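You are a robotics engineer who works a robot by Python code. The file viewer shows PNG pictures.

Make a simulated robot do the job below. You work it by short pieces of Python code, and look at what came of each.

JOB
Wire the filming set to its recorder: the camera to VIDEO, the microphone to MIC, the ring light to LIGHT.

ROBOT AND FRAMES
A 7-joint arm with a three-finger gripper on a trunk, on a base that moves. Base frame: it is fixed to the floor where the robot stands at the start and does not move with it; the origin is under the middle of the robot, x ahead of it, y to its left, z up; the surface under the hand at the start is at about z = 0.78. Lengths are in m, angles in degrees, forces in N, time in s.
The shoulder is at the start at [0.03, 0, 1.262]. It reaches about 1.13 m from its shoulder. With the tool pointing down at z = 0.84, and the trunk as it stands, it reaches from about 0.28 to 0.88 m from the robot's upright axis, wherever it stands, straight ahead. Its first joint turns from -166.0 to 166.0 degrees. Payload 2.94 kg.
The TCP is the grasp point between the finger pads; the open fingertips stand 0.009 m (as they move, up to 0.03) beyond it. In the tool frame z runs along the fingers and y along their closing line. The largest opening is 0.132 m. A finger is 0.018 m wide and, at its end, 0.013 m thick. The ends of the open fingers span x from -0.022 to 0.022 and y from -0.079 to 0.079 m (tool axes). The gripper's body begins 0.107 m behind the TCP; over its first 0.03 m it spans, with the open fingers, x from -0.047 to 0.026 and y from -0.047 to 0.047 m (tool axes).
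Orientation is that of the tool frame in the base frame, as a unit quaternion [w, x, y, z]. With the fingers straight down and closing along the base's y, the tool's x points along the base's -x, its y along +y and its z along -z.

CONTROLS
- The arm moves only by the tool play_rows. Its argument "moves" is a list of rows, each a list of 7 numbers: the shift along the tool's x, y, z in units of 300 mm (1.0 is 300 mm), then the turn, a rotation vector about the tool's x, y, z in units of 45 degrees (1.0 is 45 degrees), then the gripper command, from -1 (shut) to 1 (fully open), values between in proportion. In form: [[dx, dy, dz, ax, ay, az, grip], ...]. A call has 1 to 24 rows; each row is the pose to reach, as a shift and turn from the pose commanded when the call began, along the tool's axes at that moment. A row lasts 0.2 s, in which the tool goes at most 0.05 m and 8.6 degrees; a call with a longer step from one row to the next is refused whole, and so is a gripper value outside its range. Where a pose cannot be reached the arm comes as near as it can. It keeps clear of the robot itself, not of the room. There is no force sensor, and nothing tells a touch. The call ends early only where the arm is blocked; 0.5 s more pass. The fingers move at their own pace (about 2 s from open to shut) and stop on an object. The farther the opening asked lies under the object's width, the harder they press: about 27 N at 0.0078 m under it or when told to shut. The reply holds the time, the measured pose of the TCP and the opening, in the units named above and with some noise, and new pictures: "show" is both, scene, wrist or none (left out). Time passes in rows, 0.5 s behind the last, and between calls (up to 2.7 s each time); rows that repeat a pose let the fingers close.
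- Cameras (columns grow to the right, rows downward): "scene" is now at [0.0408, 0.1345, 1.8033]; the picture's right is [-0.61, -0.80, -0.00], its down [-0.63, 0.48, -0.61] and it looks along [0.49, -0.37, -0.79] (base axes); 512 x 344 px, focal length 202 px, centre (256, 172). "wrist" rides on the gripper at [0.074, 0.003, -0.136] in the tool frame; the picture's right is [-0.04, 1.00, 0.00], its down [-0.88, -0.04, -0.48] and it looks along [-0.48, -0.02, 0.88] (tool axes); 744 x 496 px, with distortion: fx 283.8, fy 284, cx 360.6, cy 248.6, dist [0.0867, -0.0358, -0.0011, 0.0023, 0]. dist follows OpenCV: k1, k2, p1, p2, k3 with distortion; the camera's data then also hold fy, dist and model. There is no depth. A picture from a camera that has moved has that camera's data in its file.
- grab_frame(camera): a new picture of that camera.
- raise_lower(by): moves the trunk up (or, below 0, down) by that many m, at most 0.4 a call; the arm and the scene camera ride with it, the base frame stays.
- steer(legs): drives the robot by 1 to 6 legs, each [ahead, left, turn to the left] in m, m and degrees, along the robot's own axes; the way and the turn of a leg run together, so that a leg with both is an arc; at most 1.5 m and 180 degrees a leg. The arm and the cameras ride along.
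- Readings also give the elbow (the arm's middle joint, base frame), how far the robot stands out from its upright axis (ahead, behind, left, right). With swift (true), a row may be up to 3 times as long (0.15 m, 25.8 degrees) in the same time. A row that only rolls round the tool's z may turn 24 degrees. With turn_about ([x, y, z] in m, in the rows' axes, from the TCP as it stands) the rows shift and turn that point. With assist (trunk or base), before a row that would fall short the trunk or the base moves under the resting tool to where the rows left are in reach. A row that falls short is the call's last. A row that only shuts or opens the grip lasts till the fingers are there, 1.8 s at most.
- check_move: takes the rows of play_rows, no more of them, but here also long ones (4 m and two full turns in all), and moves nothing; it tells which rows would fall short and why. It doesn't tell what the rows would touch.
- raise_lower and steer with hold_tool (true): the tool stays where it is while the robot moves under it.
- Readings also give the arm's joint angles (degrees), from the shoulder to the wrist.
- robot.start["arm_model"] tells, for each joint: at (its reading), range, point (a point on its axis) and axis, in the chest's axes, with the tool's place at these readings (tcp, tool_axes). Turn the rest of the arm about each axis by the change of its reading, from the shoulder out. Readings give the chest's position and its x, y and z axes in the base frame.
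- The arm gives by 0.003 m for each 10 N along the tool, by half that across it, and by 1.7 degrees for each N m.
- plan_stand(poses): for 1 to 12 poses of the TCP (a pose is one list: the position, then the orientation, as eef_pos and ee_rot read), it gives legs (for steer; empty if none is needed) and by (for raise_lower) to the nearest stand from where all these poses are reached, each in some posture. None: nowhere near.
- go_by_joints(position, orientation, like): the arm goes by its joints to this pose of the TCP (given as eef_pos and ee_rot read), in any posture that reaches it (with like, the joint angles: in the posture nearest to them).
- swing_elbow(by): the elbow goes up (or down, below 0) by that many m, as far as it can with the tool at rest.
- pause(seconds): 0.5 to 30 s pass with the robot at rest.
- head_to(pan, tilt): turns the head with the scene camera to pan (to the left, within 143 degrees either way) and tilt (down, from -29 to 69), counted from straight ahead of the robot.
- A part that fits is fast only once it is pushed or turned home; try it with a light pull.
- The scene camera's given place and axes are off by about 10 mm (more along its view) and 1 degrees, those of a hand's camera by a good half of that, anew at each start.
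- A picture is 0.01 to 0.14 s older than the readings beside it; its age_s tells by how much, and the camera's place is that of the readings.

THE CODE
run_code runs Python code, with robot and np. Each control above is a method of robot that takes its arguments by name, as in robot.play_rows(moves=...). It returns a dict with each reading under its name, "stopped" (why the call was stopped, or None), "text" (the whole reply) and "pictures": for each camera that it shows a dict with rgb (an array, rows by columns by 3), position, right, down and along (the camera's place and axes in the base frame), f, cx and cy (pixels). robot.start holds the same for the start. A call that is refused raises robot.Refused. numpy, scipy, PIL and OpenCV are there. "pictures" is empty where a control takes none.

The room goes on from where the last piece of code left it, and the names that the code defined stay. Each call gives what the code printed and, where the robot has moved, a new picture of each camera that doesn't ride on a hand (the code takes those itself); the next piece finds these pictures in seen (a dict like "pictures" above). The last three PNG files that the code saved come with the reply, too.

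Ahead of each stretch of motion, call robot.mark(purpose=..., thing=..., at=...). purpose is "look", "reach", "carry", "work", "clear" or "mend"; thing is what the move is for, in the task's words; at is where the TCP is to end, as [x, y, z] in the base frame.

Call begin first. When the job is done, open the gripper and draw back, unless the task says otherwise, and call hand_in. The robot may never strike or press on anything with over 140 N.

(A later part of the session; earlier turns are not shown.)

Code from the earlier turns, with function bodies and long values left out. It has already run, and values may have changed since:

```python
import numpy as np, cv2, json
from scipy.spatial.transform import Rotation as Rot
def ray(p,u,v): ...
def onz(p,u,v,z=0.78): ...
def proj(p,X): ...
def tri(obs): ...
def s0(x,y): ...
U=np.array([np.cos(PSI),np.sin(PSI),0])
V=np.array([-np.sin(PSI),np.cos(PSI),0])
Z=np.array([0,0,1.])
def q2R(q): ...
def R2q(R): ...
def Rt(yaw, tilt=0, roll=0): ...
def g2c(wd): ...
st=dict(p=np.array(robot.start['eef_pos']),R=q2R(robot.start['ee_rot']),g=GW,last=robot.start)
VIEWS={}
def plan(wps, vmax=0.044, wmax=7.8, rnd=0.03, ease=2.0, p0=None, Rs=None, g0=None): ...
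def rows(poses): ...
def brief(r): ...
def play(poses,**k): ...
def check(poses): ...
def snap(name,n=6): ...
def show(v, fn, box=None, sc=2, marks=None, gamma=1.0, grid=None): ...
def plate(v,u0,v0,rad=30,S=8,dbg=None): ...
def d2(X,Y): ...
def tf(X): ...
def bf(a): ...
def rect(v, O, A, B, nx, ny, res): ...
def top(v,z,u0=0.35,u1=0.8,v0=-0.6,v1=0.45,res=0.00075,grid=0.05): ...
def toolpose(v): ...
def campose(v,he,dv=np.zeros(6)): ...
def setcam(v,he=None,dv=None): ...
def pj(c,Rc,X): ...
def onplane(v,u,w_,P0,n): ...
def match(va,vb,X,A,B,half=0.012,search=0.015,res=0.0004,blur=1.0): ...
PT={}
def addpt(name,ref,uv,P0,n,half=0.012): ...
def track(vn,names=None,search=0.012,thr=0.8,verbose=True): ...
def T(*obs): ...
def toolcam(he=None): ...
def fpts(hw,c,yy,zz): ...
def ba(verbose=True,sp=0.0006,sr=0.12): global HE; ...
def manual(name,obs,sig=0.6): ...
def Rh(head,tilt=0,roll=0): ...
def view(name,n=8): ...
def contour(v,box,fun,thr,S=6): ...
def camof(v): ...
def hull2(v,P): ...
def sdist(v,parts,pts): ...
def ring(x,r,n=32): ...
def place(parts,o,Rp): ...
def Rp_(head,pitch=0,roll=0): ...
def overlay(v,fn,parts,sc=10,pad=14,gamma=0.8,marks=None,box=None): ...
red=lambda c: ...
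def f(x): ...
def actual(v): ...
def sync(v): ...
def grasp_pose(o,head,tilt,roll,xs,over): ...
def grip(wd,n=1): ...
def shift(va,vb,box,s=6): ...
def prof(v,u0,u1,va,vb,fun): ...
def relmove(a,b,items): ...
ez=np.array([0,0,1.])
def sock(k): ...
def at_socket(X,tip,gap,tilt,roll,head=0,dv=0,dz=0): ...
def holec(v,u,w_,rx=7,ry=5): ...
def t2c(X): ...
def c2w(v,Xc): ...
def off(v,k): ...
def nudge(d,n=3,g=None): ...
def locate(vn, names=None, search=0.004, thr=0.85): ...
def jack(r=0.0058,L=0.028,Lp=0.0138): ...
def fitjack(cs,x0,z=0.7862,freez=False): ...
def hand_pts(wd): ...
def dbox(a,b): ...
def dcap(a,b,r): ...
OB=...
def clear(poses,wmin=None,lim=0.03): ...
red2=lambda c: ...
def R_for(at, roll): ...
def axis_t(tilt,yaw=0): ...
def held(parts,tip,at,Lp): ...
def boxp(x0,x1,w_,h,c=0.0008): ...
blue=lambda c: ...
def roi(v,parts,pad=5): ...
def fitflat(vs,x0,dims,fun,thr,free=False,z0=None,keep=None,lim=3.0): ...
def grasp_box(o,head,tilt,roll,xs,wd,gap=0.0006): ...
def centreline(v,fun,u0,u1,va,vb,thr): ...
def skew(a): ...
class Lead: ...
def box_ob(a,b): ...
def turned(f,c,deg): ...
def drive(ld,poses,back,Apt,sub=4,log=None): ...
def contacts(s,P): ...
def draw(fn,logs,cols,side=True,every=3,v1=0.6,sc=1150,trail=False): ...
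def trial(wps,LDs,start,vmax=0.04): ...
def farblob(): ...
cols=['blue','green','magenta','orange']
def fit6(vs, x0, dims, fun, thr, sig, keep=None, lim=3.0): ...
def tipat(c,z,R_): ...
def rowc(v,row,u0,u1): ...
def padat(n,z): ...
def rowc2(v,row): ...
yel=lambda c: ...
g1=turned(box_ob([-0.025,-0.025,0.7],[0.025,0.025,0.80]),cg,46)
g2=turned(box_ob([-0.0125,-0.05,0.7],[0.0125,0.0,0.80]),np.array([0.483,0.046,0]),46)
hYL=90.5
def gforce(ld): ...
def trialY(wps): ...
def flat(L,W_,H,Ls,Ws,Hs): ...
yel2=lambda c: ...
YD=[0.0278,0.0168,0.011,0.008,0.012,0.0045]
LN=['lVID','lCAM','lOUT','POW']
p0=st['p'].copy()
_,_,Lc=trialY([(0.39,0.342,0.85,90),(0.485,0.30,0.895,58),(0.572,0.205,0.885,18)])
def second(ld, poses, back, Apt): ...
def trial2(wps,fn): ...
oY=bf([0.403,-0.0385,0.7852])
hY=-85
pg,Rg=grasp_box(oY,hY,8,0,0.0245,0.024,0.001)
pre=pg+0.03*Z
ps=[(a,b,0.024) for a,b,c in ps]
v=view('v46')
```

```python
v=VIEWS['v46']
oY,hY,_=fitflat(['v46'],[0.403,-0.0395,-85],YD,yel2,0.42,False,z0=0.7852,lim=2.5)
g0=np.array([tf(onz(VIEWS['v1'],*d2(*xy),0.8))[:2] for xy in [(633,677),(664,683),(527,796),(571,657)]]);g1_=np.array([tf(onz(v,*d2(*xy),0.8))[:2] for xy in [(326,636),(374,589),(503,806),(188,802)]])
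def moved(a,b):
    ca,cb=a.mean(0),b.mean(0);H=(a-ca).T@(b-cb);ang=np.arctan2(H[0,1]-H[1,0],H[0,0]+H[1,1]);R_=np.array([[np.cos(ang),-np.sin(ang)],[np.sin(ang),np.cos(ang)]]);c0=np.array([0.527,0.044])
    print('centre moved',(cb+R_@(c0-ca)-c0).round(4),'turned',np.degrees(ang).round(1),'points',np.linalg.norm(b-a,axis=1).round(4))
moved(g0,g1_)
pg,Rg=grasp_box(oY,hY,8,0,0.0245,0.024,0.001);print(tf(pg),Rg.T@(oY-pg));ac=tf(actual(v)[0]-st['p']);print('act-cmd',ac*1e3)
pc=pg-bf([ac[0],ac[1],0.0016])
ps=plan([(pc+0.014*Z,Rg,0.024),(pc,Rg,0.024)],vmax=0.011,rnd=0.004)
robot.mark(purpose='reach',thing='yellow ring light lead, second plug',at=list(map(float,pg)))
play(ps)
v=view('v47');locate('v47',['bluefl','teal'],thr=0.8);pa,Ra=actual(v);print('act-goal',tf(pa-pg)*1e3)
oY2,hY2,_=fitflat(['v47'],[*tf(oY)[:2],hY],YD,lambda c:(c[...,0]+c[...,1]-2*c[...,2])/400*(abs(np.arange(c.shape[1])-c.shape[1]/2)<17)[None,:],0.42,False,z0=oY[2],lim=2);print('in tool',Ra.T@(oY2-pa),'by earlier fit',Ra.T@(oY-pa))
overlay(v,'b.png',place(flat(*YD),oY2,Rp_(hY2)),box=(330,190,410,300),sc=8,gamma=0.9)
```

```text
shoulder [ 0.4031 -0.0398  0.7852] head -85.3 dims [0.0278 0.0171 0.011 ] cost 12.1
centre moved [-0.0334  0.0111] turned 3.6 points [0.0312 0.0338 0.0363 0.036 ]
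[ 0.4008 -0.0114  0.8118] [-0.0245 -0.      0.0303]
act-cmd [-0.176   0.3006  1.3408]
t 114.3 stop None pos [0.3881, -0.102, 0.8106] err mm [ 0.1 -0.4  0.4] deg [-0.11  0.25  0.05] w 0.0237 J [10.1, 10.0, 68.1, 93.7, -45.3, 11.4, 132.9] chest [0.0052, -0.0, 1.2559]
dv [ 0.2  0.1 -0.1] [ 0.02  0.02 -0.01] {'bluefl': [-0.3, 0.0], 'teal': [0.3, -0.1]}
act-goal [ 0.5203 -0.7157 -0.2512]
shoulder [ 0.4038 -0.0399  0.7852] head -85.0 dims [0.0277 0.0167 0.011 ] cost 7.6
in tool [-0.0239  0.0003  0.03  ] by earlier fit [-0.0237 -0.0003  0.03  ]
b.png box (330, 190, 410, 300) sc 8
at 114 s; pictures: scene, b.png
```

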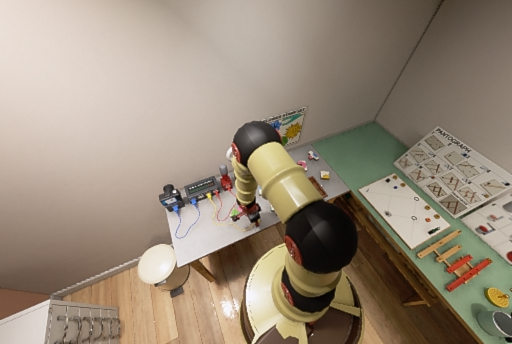

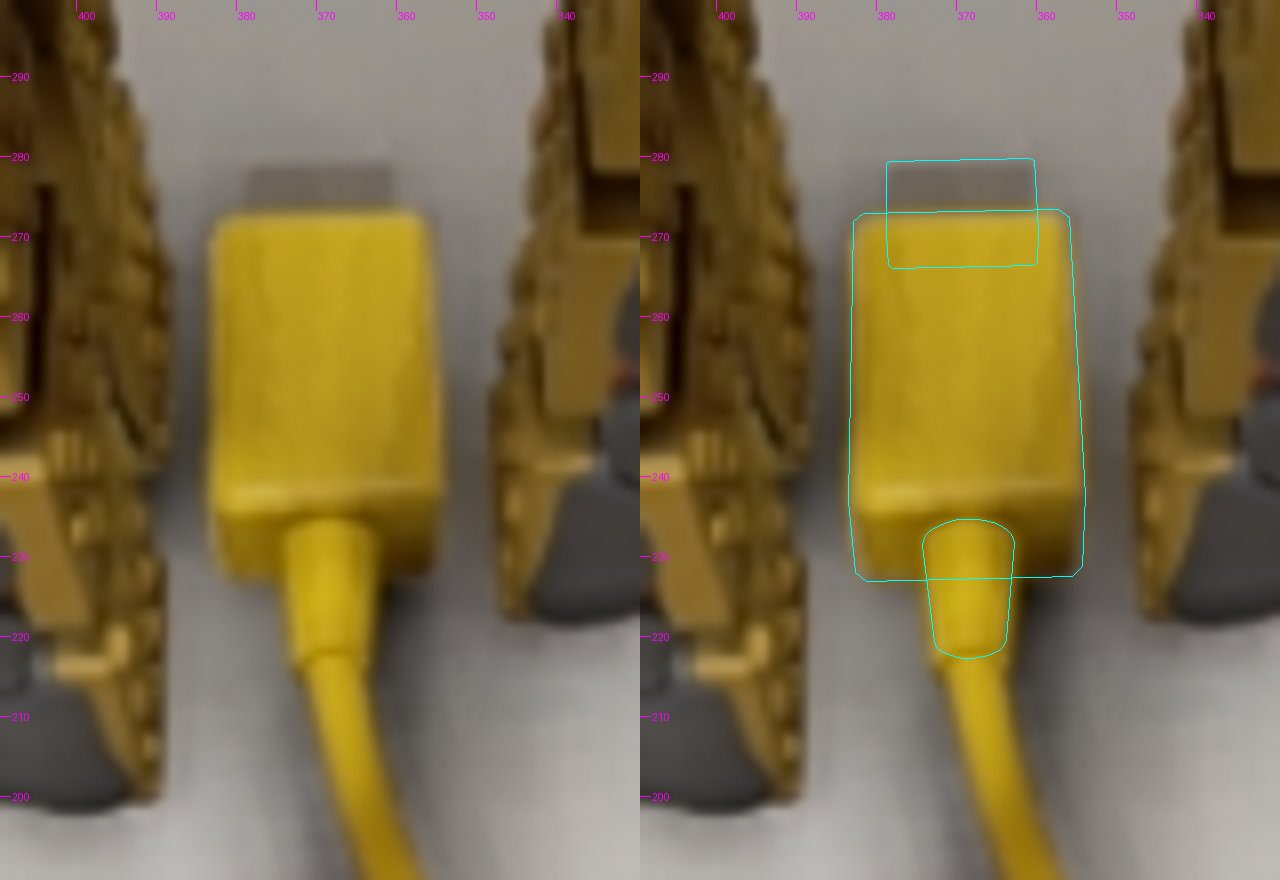

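```python
import inspect
r=grip(0.0)
v48=view('v48');v47=VIEWS['v47']
print('plug',shift(v47,v48,(355,270,385,300)),'bg',shift(v47,v48,(150,60,260,200)), shift(v47,v48,(450,60,600,200)))
show(v48,'a.png',sc=2,gamma=0.7)
show(v48,'b.png',box=(325,245,415,335),sc=10,gamma=0.7)
show(v47,'c.png',box=(325,245,415,335),sc=10,gamma=0.7)
```

```text
t 115.7 stop None pos [0.3885, -0.1011, 0.812] err mm [0.5 0.5 1.8] deg [-0.04  0.16  0.05] w 0.0167 J [10.2, 9.9, 68.4, 93.4, -45.4, 11.2, 133.0] chest [0.0053, 0.0003, 1.2559]
plug (array([-1.,  1.]), 0.99) bg (array([-1.5 ,  0.67]), 1.0) (array([-1.5,  1. ]), 1.0)
a.png box (0, 0, 744, 496) sc 2
b.png box (325, 245, 415, 335) sc 10
c.png box (325, 245, 415, 335) sc 10
at 116 s; pictures: scene, a.png, b.png, c.png
```

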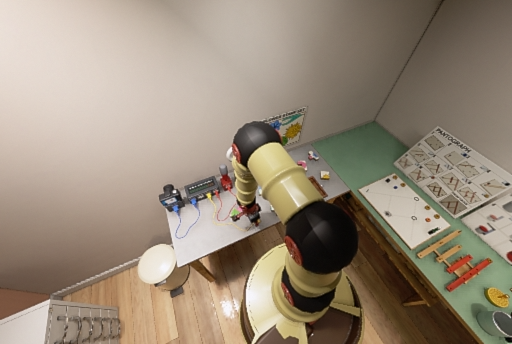

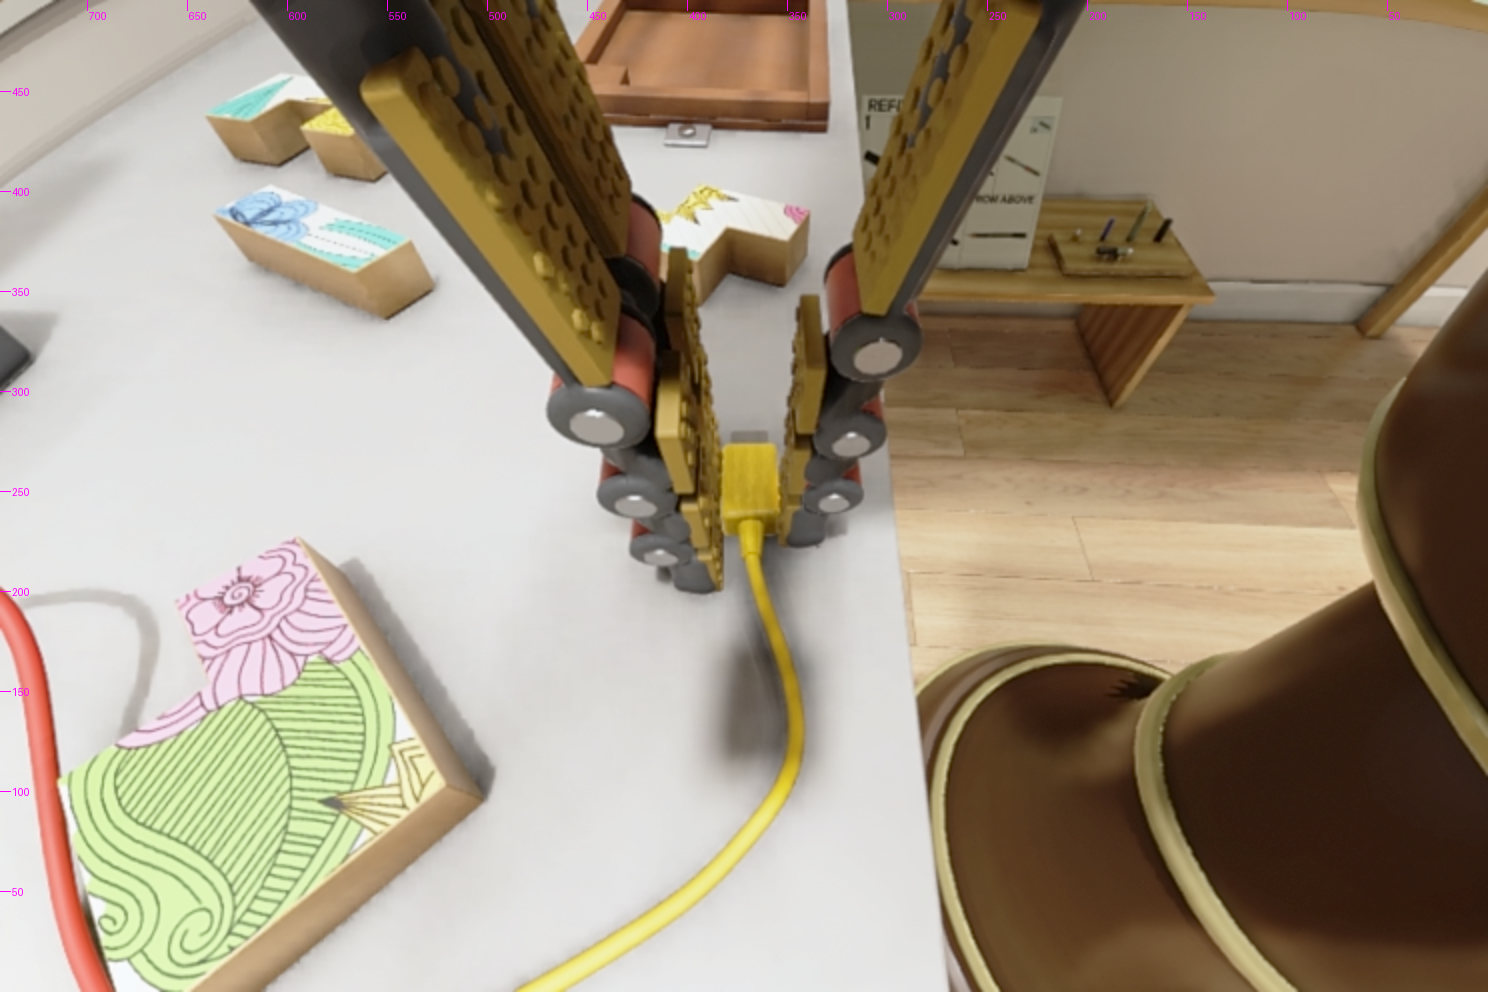

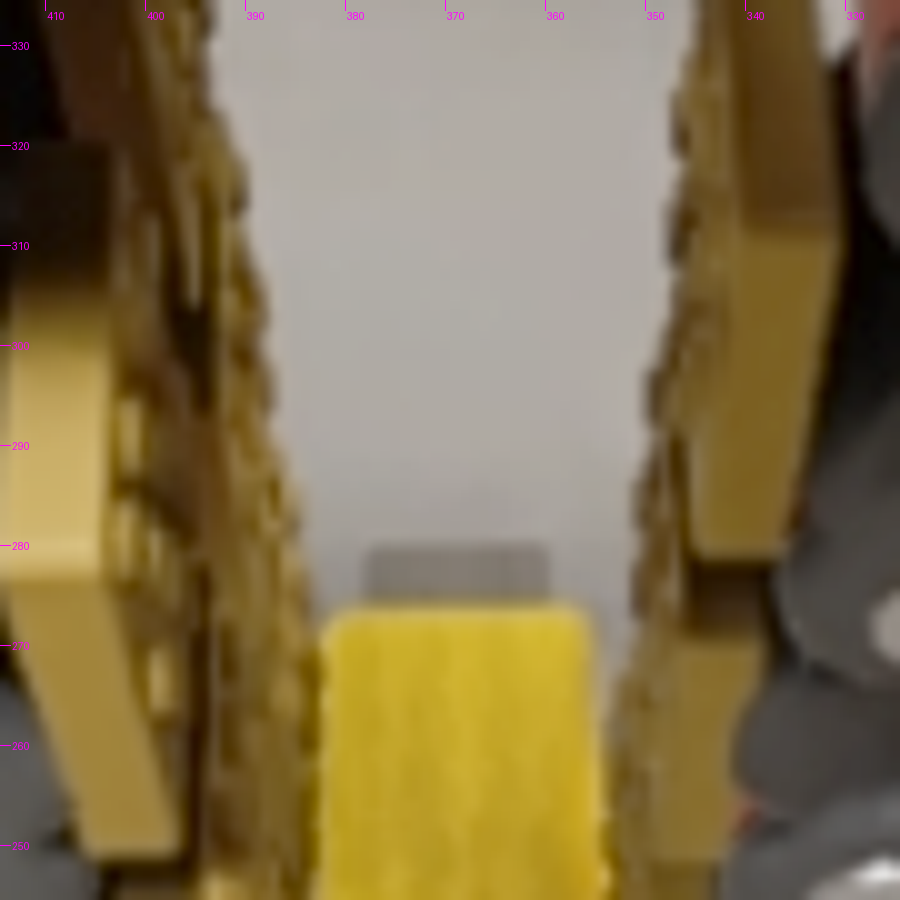

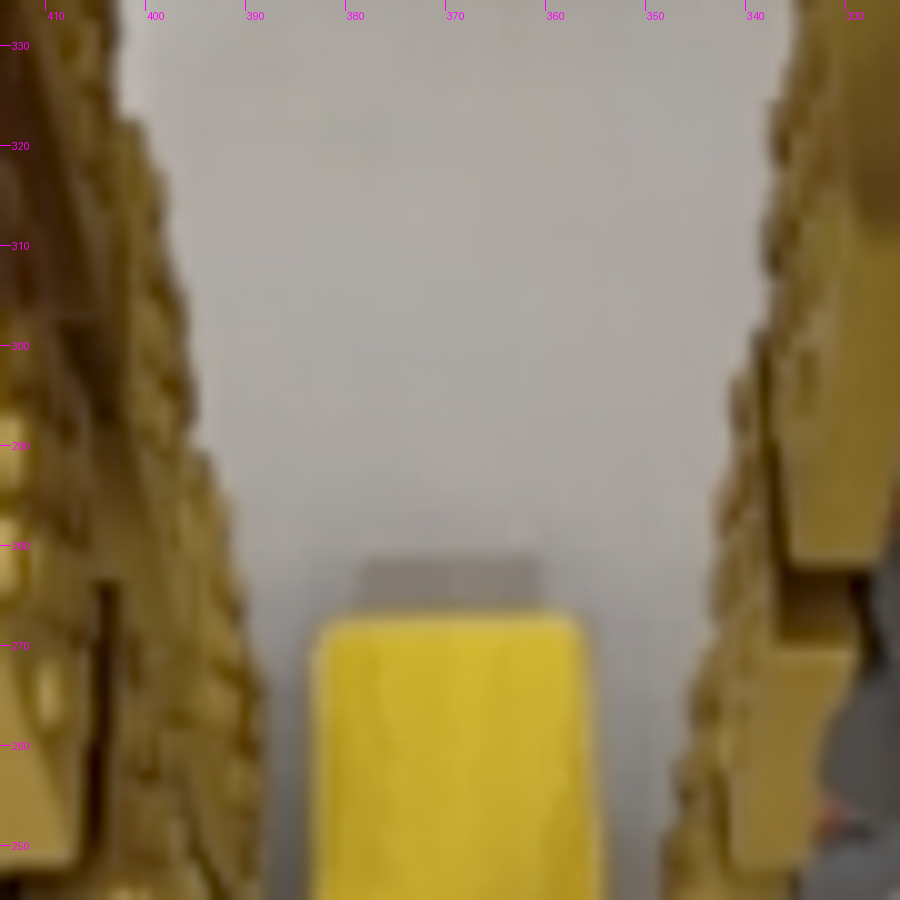

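```python
print((v48['tp'][0]-v47['tp'][0])*1e3, np.degrees(Rot.from_matrix(v48['tp'][1]@v47['tp'][1].T).as_rotvec()))
print((v48['tp'][0]-st['p'])*1e3,(v47['tp'][0]-st['p'])*1e3)
for b in [(600,170,650,220),(600,30,680,120),(510,80,560,120),(560,370,630,400),(340,440,420,480)]:
    print(b,shift(v47,v48,b))
Ap=Rh(0,8,0).T@Rp_(0)
tip=np.array([-0.0244,0,0.030])+Ap[:,0]*0.008
Rw=Rp_(0)@Ap.T
pw=PT['POW']['X']-0.007*U-Rw@tip-0.001*Z
print(tip,tf(pw),tf(st['p']))
wps=[(bf([0.405,-0.012,0.875]),Rh(-85,8,0),0),(bf([0.46,-0.03,0.93]),Rh(-60,8,0),0),(bf([0.555,-0.045,0.92]),Rh(-18,8,0),0),(pw-0.012*U+0.018*Z,Rw,0),(pw,Rw,0)]
ps=plan(wps,vmax=0.03,wmax=7,rnd=0.022)
print(len(ps));clear(ps,wmin=0.017);check(ps)
for p_,R_,g_ in ps: print(tf(p_).round(3))
```

```text
[0.5963 1.0201 0.2861] [ 0.0622 -0.1032 -0.0194]
[0.6103 0.5289 1.7111] [ 0.014  -0.4912  1.425 ]
(600, 170, 650, 220) (array([-1.33,  0.83]), 0.99)
(600, 30, 680, 120) (array([-1.5 ,  0.83]), 0.99)
(510, 80, 560, 120) (array([-1.5,  1. ]), 1.0)
(560, 370, 630, 400) (array([-0.67,  0.5 ]), 0.98)
(340, 440, 420, 480) (array([-0.17,  1.  ]), 1.0)
[-0.0323  0.      0.0311] [ 0.6138 -0.0454  0.8444] [ 0.4009 -0.0117  0.8102]
18
clear {'pow': (0.0175, 17), 'table': (0.0064, 0)}
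18 every row is in reach
[ 0.401 -0.012  0.817]
[ 0.403 -0.012  0.838]
[ 0.405 -0.012  0.866]
[ 0.415 -0.015  0.885]
[ 0.43 -0.02  0.9 ]
[ 0.444 -0.025  0.914]
[ 0.459 -0.029  0.927]
[ 0.473 -0.032  0.929]
[ 0.488 -0.034  0.927]
[ 0.503 -0.037  0.925]
[ 0.518 -0.039  0.924]
[ 0.533 -0.041  0.922]
[ 0.548 -0.044  0.921]
[ 0.564 -0.045  0.909]
[ 0.581 -0.045  0.888]
[ 0.598 -0.045  0.867]
[ 0.61  -0.045  0.85 ]
[ 0.614 -0.045  0.844]
at 116 s; pictures: scene
```

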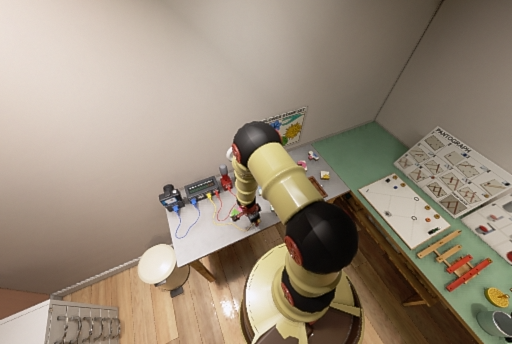

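```python
print(OB.keys());clear(ps,wmin=0.017,lim=1)
P=hand_pts(0.017)@Rw.T+pw+0.016*U;P=np.stack([P@U,P@V,P[:,2]],1)
for z0 in np.arange(0.8,1.16,0.02):
    m=(P[:,2]>=z0)&(P[:,2]<z0+0.02)
    if m.any(): print(round(z0,2),P[m,0].max().round(3),P[m,1].min().round(3),P[m,1].max().round(3))
show(VIEWS['v1'],'a.png',sc=2,gamma=0.7)
```

```text
dict_keys(['rec', 'camb', 'cam', 'camh', 'micb', 'mic', 'pow', 'pole', 'ring', 'wall', 'table', 'green', 'bluefl', 'redM', 'Cpiece', 'blueC', 'blueCc', 'blueV', 'yelL'])
clear {'rec': (0.1138, 17), 'camb': (0.3161, 0), 'cam': (0.3002, 17), 'camh': (0.331, 0), 'micb': (0.0393, 17), 'mic': (0.0345, 17), 'pow': (0.0175, 17), 'pole': (0.0365, 17), 'ring': (0.032, 17), 'wall': (0.1415, 17), 'table': (0.0064, 0), 'green': (0.0483, 0), 'bluefl': (0.0509, 17), 'redM': (0.1336, 17), 'Cpiece': (0.1289, 17), 'blueC': (0.322, 0), 'blueCc': (0.2901, 0), 'blueV': (0.259, 17), 'yelL': (0.1736, 17)}
0.8 0.656 -0.067 -0.024
0.82 0.655 -0.069 -0.022
0.84 0.652 -0.073 -0.018
0.86 0.649 -0.074 -0.017
0.88 0.647 -0.074 -0.017
0.9 0.644 -0.078 -0.013
0.92 0.641 -0.083 -0.008
0.94 0.661 -0.092 0.002
0.96 0.659 -0.092 0.002
0.98 0.658 -0.093 0.003
1.0 0.656 -0.093 0.003
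1.02 0.653 -0.093 0.003
1.04 0.65 -0.101 0.01
1.06 0.655 -0.101 0.011
1.08 0.653 -0.101 0.011
1.1 0.649 -0.101 0.011
1.12 0.647 -0.101 0.011
1.14 0.644 -0.101 0.011
a.png box (0, 0, 744, 496) sc 2
at 116 s; pictures: a.png
```

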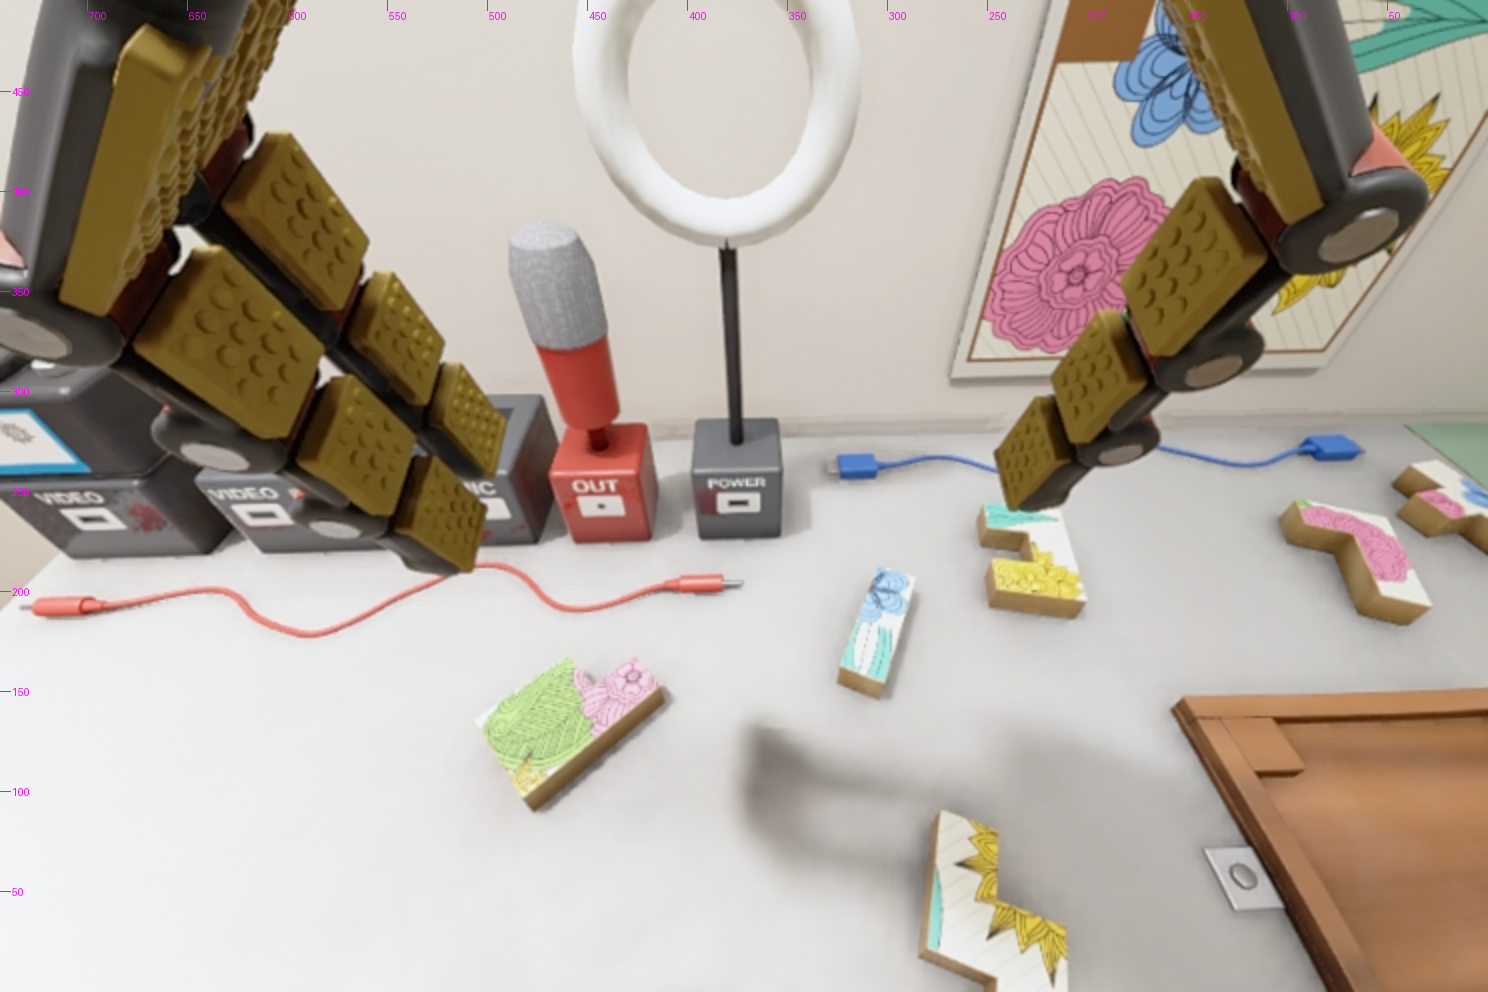

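```python
robot.mark(purpose='carry',thing="yellow lead's plug to the ring light's POWER socket",at=[float(a) for a in pw.round(4)])
r=play(ps)
v49=view('v49')
locate('v49',['lOUT','lMIC','lLIG','lPHO','lVID','lPOW','bluefl','teal'] if 'lPOW' in PT else ['lOUT','lMIC','lLIG','lPHO','lVID','bluefl','teal'])
print(list(PT.keys()))
show(v49,'a.png',sc=2,gamma=0.7)
show(v49,'b.png',box=(325,245,415,335),sc=10,gamma=0.7,marks=[proj(v49,PT['POW']['X'])])
```

```text
t 120.3 stop None pos [0.5878, -0.1826, 0.8447] err mm [-0.1 -0.3  0.3] deg [-0.23  0.06 -0.14] w 0.0173 J [18.5, 43.8, 16.9, 100.4, 3.0, 10.6, -8.4] chest [0.0081, -0.0015, 1.2559]
dv [-1.1 -0.4  0. ] [-0.02  0.04 -0.06] {'bluefl': [0.2, 0.1], 'teal': [-0.2, -0.2], 'lMIC': [-0.1, -0.0], 'lOUT': [0.1, 0.1]}
['pinkfl', 'leaf', 'leaf2', 'bluefl', 'teal', 'yelC', 'pinkL', 'pinkL2', 'jig', 'screw', 'trayc', 'CAM', 'VID', 'PHO', 'LIG', 'MIC', 'OUT', 'POW', 'lCAM', 'lVID', 'lPHO', 'lLIG', 'lMIC', 'lOUT', 'lPOW', 'po1', 'po2', 'po3', 'po4', 'po5', 'po6', 'tipR', 'tipL']
a.png box (0, 0, 744, 496) sc 2
Traceback (most recent call last):
  File "code88", line 7, in <module>
    show(v49,'b.png',box=(325,245,415,335),sc=10,gamma=0.7,marks=[proj(v49,PT['POW']['X'])])
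    ~~~~^^^^^^^^^^^^^^^^^^^^^^^^^^^^^^^^^^^^^^^^^^^^^^^^^^^^^^^^^^^^^^^^^^^^^^^^^^^^^^^^^^^^
  File "code4", line 70, in show
    X,Y=f(*m);d.line([X-5,Y,X+5,Y],fill=(0,255,0));d.line([X,Y-5,X,Y+5],fill=(0,255,0))
        ~^^^^
TypeError: show.<locals>.<lambda>() missing 1 required positional argument: 'w_'
at 120 s; pictures: scene, a.png
```

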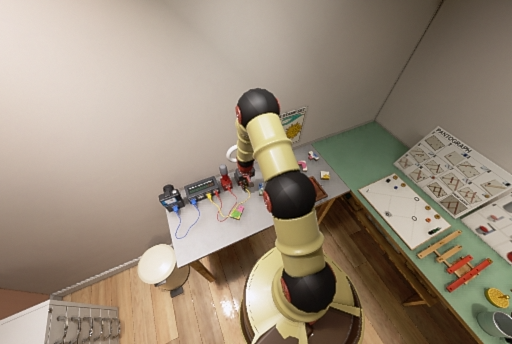

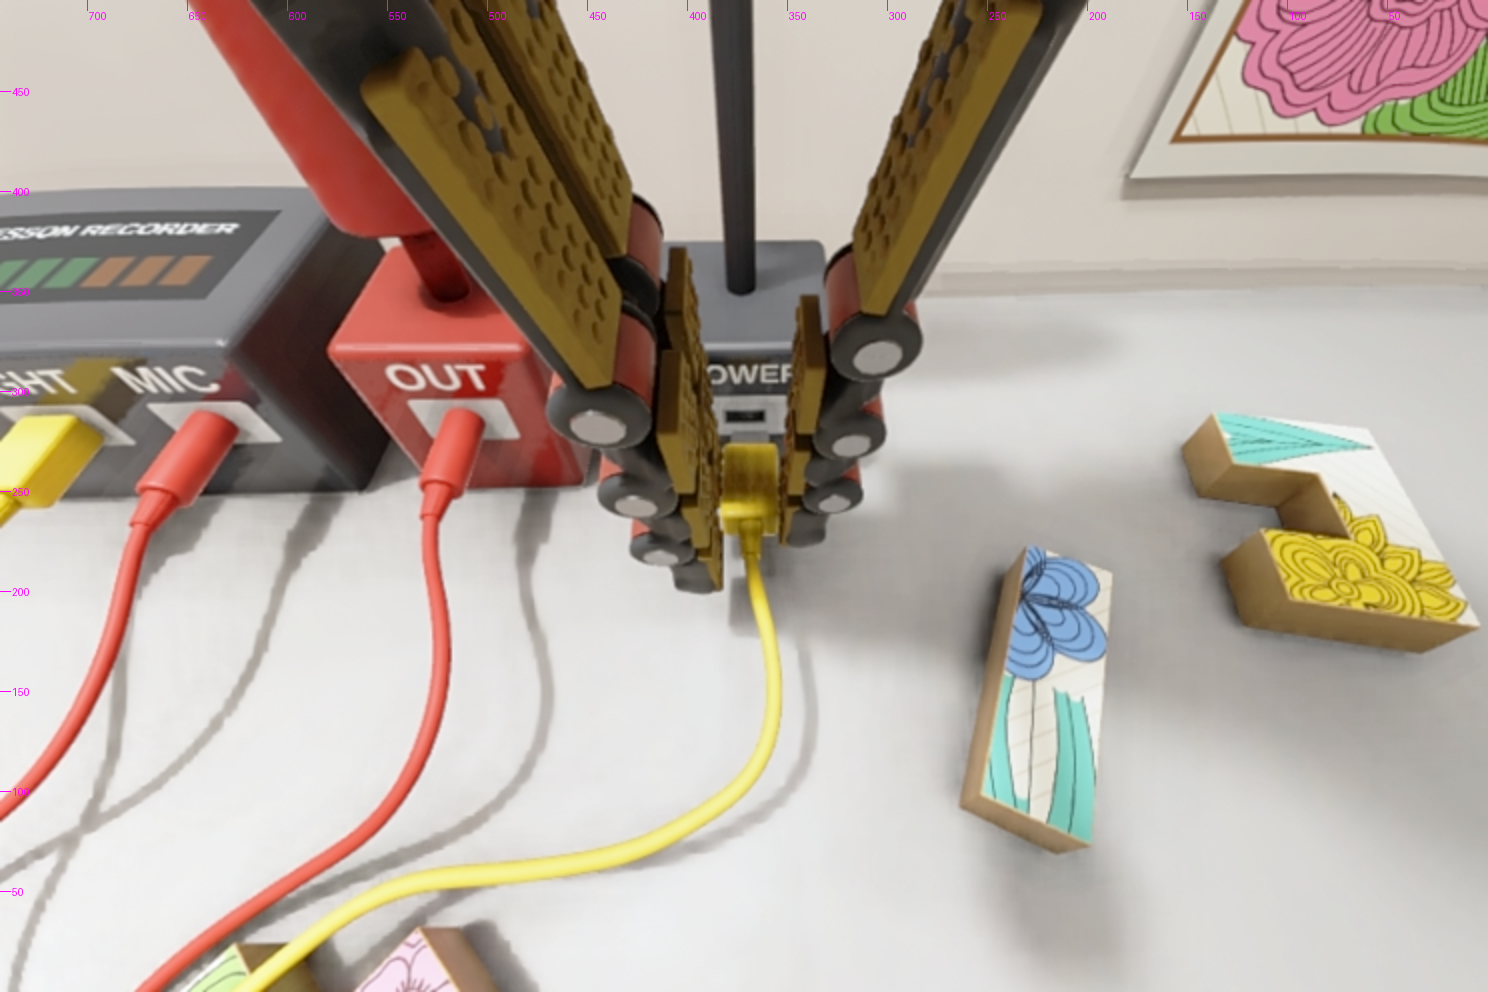

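```python
h=proj(v49,PT['POW']['X'])[0];print(h)
print('plug',shift(v48,v49,(355,250,385,276)))
show(v49,'b.png',box=(340,255,400,315),sc=15,gamma=0.7,marks=[h])
show(v49,'c.png',box=(340,255,400,315),sc=15,gamma=1.0)
g=v49['rgb'].astype(float).mean(2)
print(g[270:298,364:376].mean(1).round(0))
print(g[275:279,354:384].mean(0).round(0))
print(g[286:290,356:386].mean(0).round(0))
g=v48['rgb'].astype(float).mean(2)
print(g[270:298,364:376].mean(1).round(0))
print(g[275:279,354:384].mean(0).round(0))
```

```text
[370.7577 287.3612]
plug (array([0.17, 1.17]), 0.56)
b.png box (340, 255, 400, 315) sc 15
c.png box (340, 255, 400, 315) sc 15
[ 75.  85.  98. 110.  88.  76.  77.  76.  73.  72.  92. 116. 117. 108.  69.  24.   8.  13.  14.  21.  56. 103. 117. 114. 114. 117. 119. 106.]
[34. 34. 32. 28. 31. 57. 79. 79. 79. 76. 74. 75. 75. 76. 77. 76. 76. 75. 75. 76. 76. 75. 75. 73. 57. 36. 35. 39. 40. 44.]
[114. 115. 117. 115.  98.  54.  14.   3.   7.   9.  11.  16.  23.  22.  18.  16.  14.  11.   9.   8.   8.   9.  10.   9.  25.  68.  96. 119. 119.
 108.]
[119. 121. 127. 130.  98.  83.  87.  89.  89.  91. 108. 128. 130. 131. 133. 134. 136. 138. 139. 141. 142. 142. 143. 143. 143. 144. 144. 144.]
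[122. 121. 121. 120. 120. 114.  94.  90.  90.  86.  84.  86.  87.  88.  89.  90.  88.  87.  86.  87.  85.  85.  83.  84.  96. 112. 114. 115. 112.
 102.]
at 120 s; pictures: b.png, c.png
```

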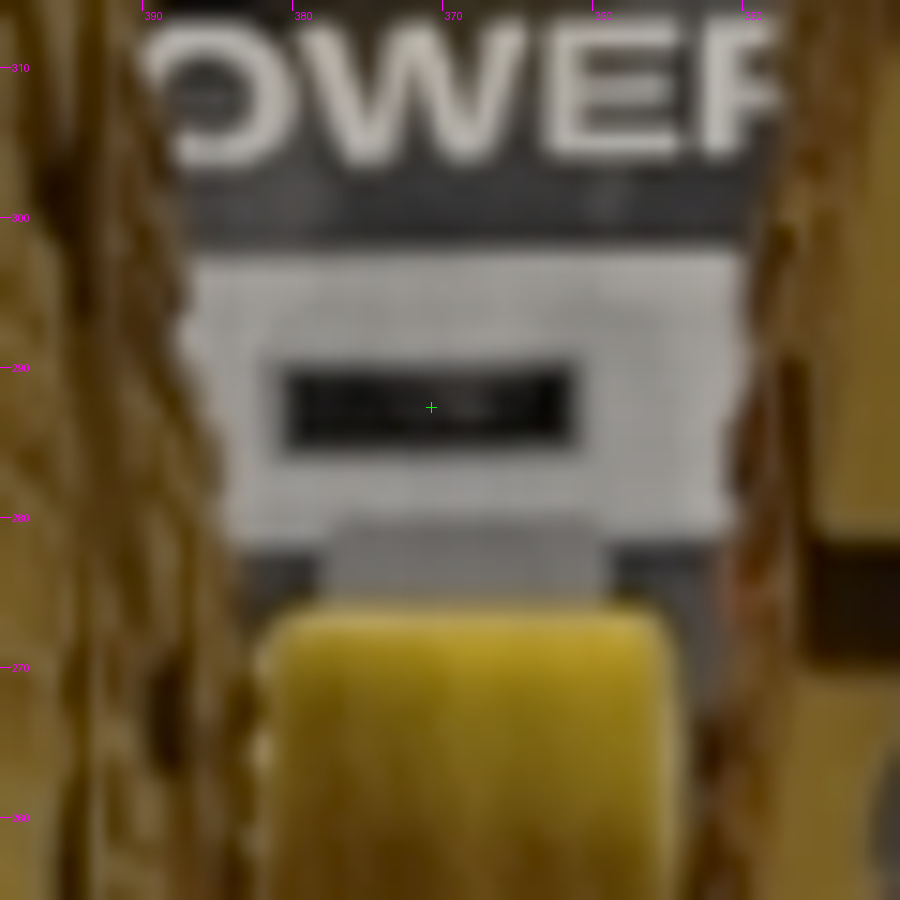

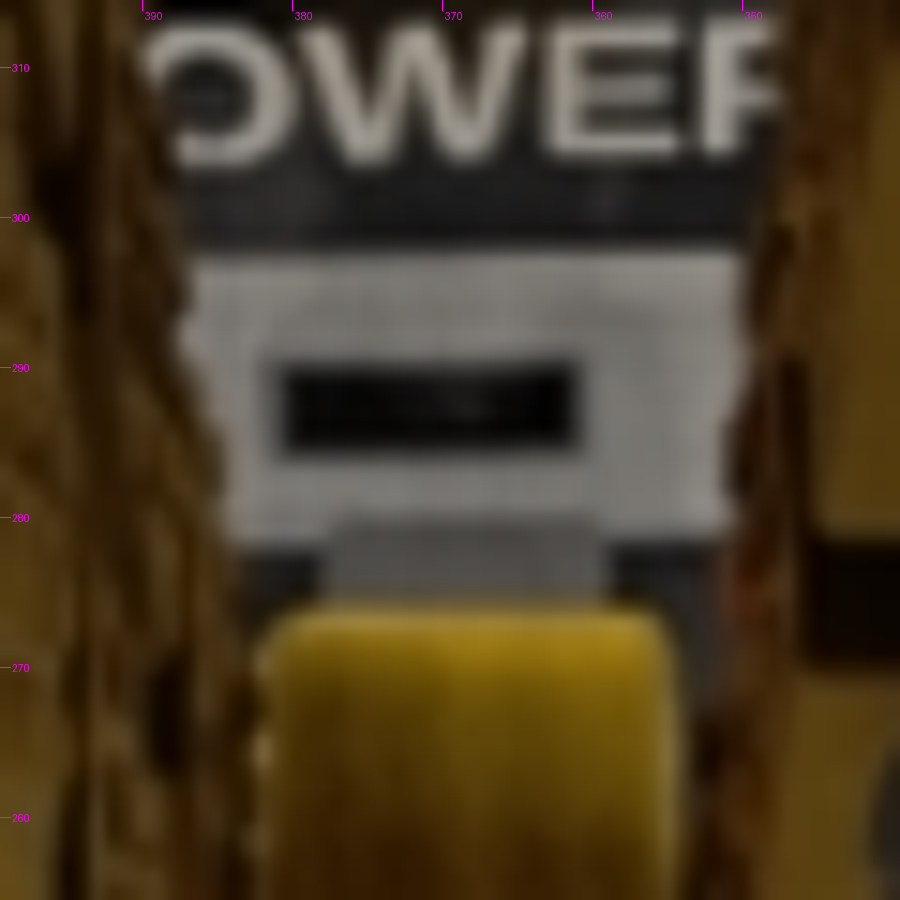

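```python
e_=onplane(toolcam(),368.55,280.05,ez*(tip[2]-0.00225),ez);print(e_)
TIPC=t2c(e_-Ap[:,2]*0.00225)
d=off(v49,'POW')
hs=onplane(v49,371.0,287.1,PT['POW']['X'],U);print('seen hole - model',tf(hs-PT['POW']['X'])*1e3)
print(Ap)
```

```text
[-0.0322 -0.0002  0.0289]
tip - hole (u,v,z) mm [-8.4 -1.4 -0.4] act-cmd [-1.  -0.8  0.7]
seen hole - model [-0.      0.1677 -0.2443]
[[-0.9903 -0.     -0.1392]
 [ 0.      1.      0.    ]
 [ 0.1392 -0.     -0.9903]]
at 120 s; pictures: none, as the robot has not moved
```

```python
d=d-tf(hs-PT['POW']['X'])*0.7
p0=st['p'].copy();side=-d[1]*V-d[2]*Z;fw=0.004-d[0]
robot.mark(purpose='work',thing="yellow lead's plug into the ring light's POWER socket",at=[float(a) for a in (p0+side+(fw+0.012)*U).round(4)])
r=play([(p0+side*a+U*fw*b,Rw,0) for a,b in ((0.8,0.2),(1,0.48),(1,0.76),(1,1.0))])
v50=view('v50');locate('v50',['lOUT','lMIC','lLIG','lPHO','lVID','bluefl','teal'])
d=off(v50,'POW')
show(v50,'b.png',box=(340,255,400,315),sc=15,gamma=0.7)
```

```text
t 121.4 stop None pos [0.5969, -0.1837, 0.846] err mm [-3.4 -0.1  1.4] deg [-0.21  0.17 -0.26] w 0.0173 J [18.1, 44.7, 16.3, 98.8, 2.0, 12.2, -6.8] chest [0.0058, -0.0, 1.2562]
dv [-2.3  0.2 -0.3] [-0.    0.03 -0.27] {'teal': [0.1, -0.3], 'lMIC': [-0.1, -0.1], 'lOUT': [0.1, 0.3]}
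tip - hole (u,v,z) mm [-0.5  0.8  0.1] act-cmd [-5.4  0.   1.1]
b.png box (340, 255, 400, 315) sc 15
at 121 s; pictures: scene, b.png
```

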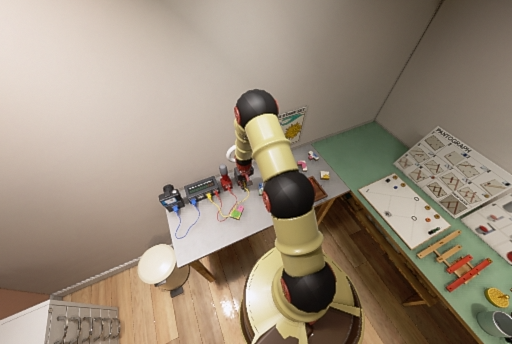

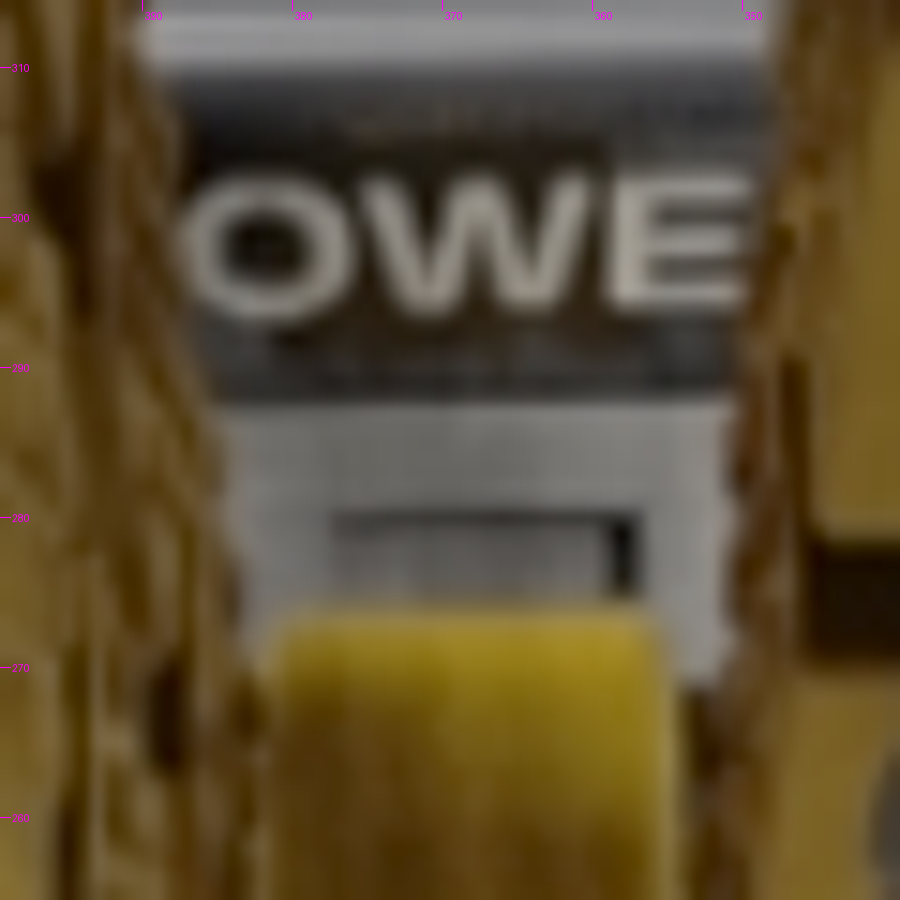

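```python
g=v50['rgb'].astype(float).mean(2)
np.set_printoptions(linewidth=250)
print(np.arange(353,383))
for y in range(284,272,-1): print(y,g[y,353:383].round(0).astype(int))
print(proj(v50,PT['POW']['X']),proj(v50,hs))
g=v49['rgb'].astype(float).mean(2)
print(np.arange(356,386))
for y in range(293,272,-1): print(y,g[y,356:386].round(0).astype(int))
```

```text
[353 354 355 356 357 358 359 360 361 362 363 364 365 366 367 368 369 370 371 372 373 374 375 376 377 378 379 380 381 382]
284 [101  98  92  91  91  92  90  88  85  84  81  76  74  71  69  70  70  69  69  68  69  69  67  68  65  69  73  74  74  75]
283 [103  98  91  89  89  89  89  87  85  85  82  74  73  70  69  68  68  68  68  68  69  68  67  67  65  69  73  75  77  79]
282 [104  98  91  89  90  91  90  89  89  88  84  77  76  74  70  69  67  67  67  68  69  69  68  69  67  71  75  77  81  85]
281 [100  96  89  83  76  77  76  74  73  73  70  64  60  58  58  58  56  55  56  58  60  62  64  65  63  68  71  73  78  82]
280 [101  96  91  81  44  28  29  34  34  34  33  30  28  27  28  30  31  31  32  34  34  36  38  40  45  62  68  71  75  79]
279 [105  97  93  81  35   4  23  48  49  49  48  44  42  42  42  45  46  46  44  46  44  42  39  41  46  64  71  74  77  81]
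278 [105  97  94  79  34   7  33  59  60  59  54  51  50  50  51  54  54  54  52  55  57  55  52  52  55  67  73  76  79  83]
277 [103  97  93  78  35  10  39  64  65  64  57  55  53  53  55  57  57  55  54  57  61  58  57  55  58  68  74  78  81  81]
276 [104  99  95  79  37  11  41  68  70  70  64  61  57  56  58  59  59  58  57  61  67  64  63  60  63  72  75  78  78  77]
275 [106 104  97  81  47  30  46  69  73  73  68  64  57  57  58  60  60  59  59  65  71  69  67  65  67  72  76  77  79  78]
274 [105 103  97  89  77  73  72  77  79  78  75  70  67  66  66  67  67  67  68  73  75  74  73  73  73  76  81  81  81  78]
273 [106 101  95  91  91  93  92  91  91  91  88  85  83  84  84  84  84  84  83  84  85  83  82  83  80  79  81  81  84  80]
[[367.2256 278.2159]] [[367.4766 277.9586]]
[356 357 358 359 360 361 362 363 364 365 366 367 368 369 370 371 372 373 374 375 376 377 378 379 380 381 382 383 384 385]
293 [108 106 104 104 104 104 106 108 114 118 121 118 116 115 112 113 113 112 108 108 110 111 112 113 112 114 123 122 116 117]
292 [110 109 108 109 108 107 108 111 117 120 123 123 121 120 116 117 117 115 111 110 112 114 115 114 113 112 121 126 119 120]
291 [110 110 110 110 104  91  86  89  93  99 102 105 107 106 102 105 107 105 102  98 100 101 103 101 101 102 107 122 120 121]
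290 [110 110 112 111  98  65  41  40  44  52  56  59  62  62  60  60  59  57  55  51  51  53  53  52  55  75  93 117 119 118]
289 [113 113 116 115  99  54  15   6  12  17  20  24  29  28  27  23  20  18  16  13  12  14  14  12  25  65  92 119 121 116]
288 [114 114 116 116  99  55  13   2   6   8   9  16  24  25  21  15  13  11   8   6   6   8   9   8  25  69  95 120 121 114]
287 [116 117 118 116  98  55  14   2   4   7   9  18  26  24  17  15  14  11   7   8   7   8   9   9  25  68  97 120 120 112]
286 [116 116 117 115  98  54  15   4   5   5   6   8  11  10   8  10   9   5   6   7   7   6   8   7  25  69 100 119 115  89]
285 [115 115 116 114  98  62  35  30  31  27  25  25  26  25  24  22  22  22  22  21  21  20  21  20  31  72 104 119 108  68]
284 [116 116 116 114 104  89  80  79  78  74  71  70  71  70  67  66  65  68  67  65  66  65  65  66  68  86 109 122 105  59]
283 [116 116 116 114 113 113 111 110 108 109 107 108 109 108 106 106 106 110 109 109 110 110 110 113 112 112 119 124 105  56]
282 [118 118 118 115 114 116 117 116 114 115 114 117 118 117 115 115 117 120 119 119 120 120 120 122 121 121 123 125 106  58]
281 [119 118 117 115 112 113 116 115 115 115 112 114 116 116 115 114 115 119 119 116 112 116 117 118 117 116 120 124 115  75]
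280 [115 115 115 109  98  91  91  91  92  91  89  89  92  92  91  90  92  95  96  93  93 101 109 113 111 111 115 117 109  76]
279 [ 93  94  94  92  82  77  77  76  73  71  69  70  72  72  71  70  73  75  75  73  77  84 101 110 110 109 112 113  98  64]
278 [43 42 45 61 77 78 77 76 73 71 71 72 73 73 72 71 73 75 75 74 75 74 71 67 68 68 70 73 68 50]
277 [24 22 26 56 80 80 80 76 74 75 75 76 77 77 76 75 76 77 77 77 76 73 52 29 29 32 34 39 49 44]
276 [30 25 28 58 81 80 80 76 74 77 77 77 78 78 77 77 77 78 77 76 75 73 53 25 24 29 30 35 44 43]
275 [30 23 25 53 78 79 78 75 75 77 77 77 78 78 77 75 74 76 75 74 75 72 53 25 21 26 28 29 34 41]
274 [44 51 56 70 87 88 87 85 85 87 87 88 88 88 89 87 87 89 89 90 90 89 75 54 40 27 22 24 30 43]
273 [ 82 101 110 110 109 109 108 106 106 108 110 111 109 109 111 109 110 112 114 114 113 110 106  98  79  55  28  25  35  44]
at 121 s; pictures: none, as the robot has not moved
```

```python
p0=st['p'].copy()
r=play([(p0-0.004*U-0.0003*V,Rw,0),(p0-0.0052*U-0.0008*V,Rw,0)])
v51=view('v51');locate('v51',['lOUT','lMIC','lLIG','lPHO','lVID','bluefl','teal'])
d=off(v51,'POW')
show(v51,'b.png',box=(340,255,400,315),sc=15,gamma=0.7)
g=v51['rgb'].astype(float).mean(2)
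print('   ',np.arange(353,383))
for y in range(286,272,-1): print(y,g[y,353:383].round(0).astype(int))
```

```text
t 122.3 stop None pos [0.5951, -0.1823, 0.8462] err mm [0.1 1.  1.6] deg [-0.12  0.05 -0.02] w 0.0173 J [18.2, 45.9, 13.4, 101.4, 2.9, 11.1, -8.1] chest [0.0062, -0.0014, 1.2548]
dv [-1.  -0.3 -0.3] [-0.06  0.05 -0.16] {'teal': [-0.0, -0.2], 'lMIC': [-0.1, -0.1], 'lOUT': [0.1, 0.2]}
tip - hole (u,v,z) mm [-1.6  0.9  0. ] act-cmd [-1.4  0.8  0.9]
b.png box (340, 255, 400, 315) sc 15
    [353 354 355 356 357 358 359 360 361 362 363 364 365 366 367 368 369 370 371 372 373 374 375 376 377 378 379 380 381 382]
286 [98 99 93 91 92 93 90 87 84 82 80 78 75 75 73 73 70 65 65 66 67 67 68 68 69 72 76 79 82 83]
285 [100  99  93  91  92  91  88  84  82  80  76  72  70  69  66  67  66  64  65  65  66  66  65  66  68  71  76  79  81  84]
284 [100  98  93  91  91  89  87  84  83  81  77  72  70  67  63  63  64  63  62  64  65  65  63  65  64  68  74  78  81  84]
283 [101  97  91  81  78  78  76  75  75  75  73  69  65  61  57  56  56  56  57  58  60  61  59  59  60  65  70  76  80  84]
282 [104  99  93  80  50  35  32  32  33  35  35  35  34  31  29  28  28  29  30  33  37  39  40  42  47  61  70  77  80  85]
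281 [104 100  96  84  41   7   3  11  16  17  19  19  17  12   9   9  10  10  10  12  13  12  12  14  32  60  70  74  77  81]
280 [108 105  99  84  42   7  15  41  50  51  51  49  45  36  32  33  35  34  34  34  35  31  28  27  40  62  70  75  76  79]
279 [112 105  99  82  41   9  31  64  64  63  61  55  53  54  55  57  58  57  56  58  60  60  57  54  56  64  71  76  76  79]
278 [113 106 100  81  40  11  37  68  69  68  67  60  56  57  58  61  61  60  59  61  65  66  62  62  61  68  74  78  77  81]
277 [113 107 101  82  44  26  47  72  73  73  69  66  60  59  61  63  62  61  60  62  69  69  68  65  67  73  78  81  81  81]
276 [113 109 102  88  70  65  69  76  76  77  71  69  62  61  63  64  64  63  62  66  74  73  71  69  70  74  79  81  82  79]
275 [113 112 104  94  91  89  82  76  76  76  71  68  62  62  64  64  64  64  64  68  74  72  71  69  71  77  79  79  80  79]
274 [111 109 101  98  94  93  87  81  82  81  78  74  72  71  71  72  72  71  71  75  77  76  75  74  76  81  81  79  80  79]
273 [109 103  96  95  97 100  99  97  97  94  92  88  87  88  88  87  87  87  84  85  87  84  84  84  83  82  83  80  81  80]
at 122 s; pictures: scene, b.png
```

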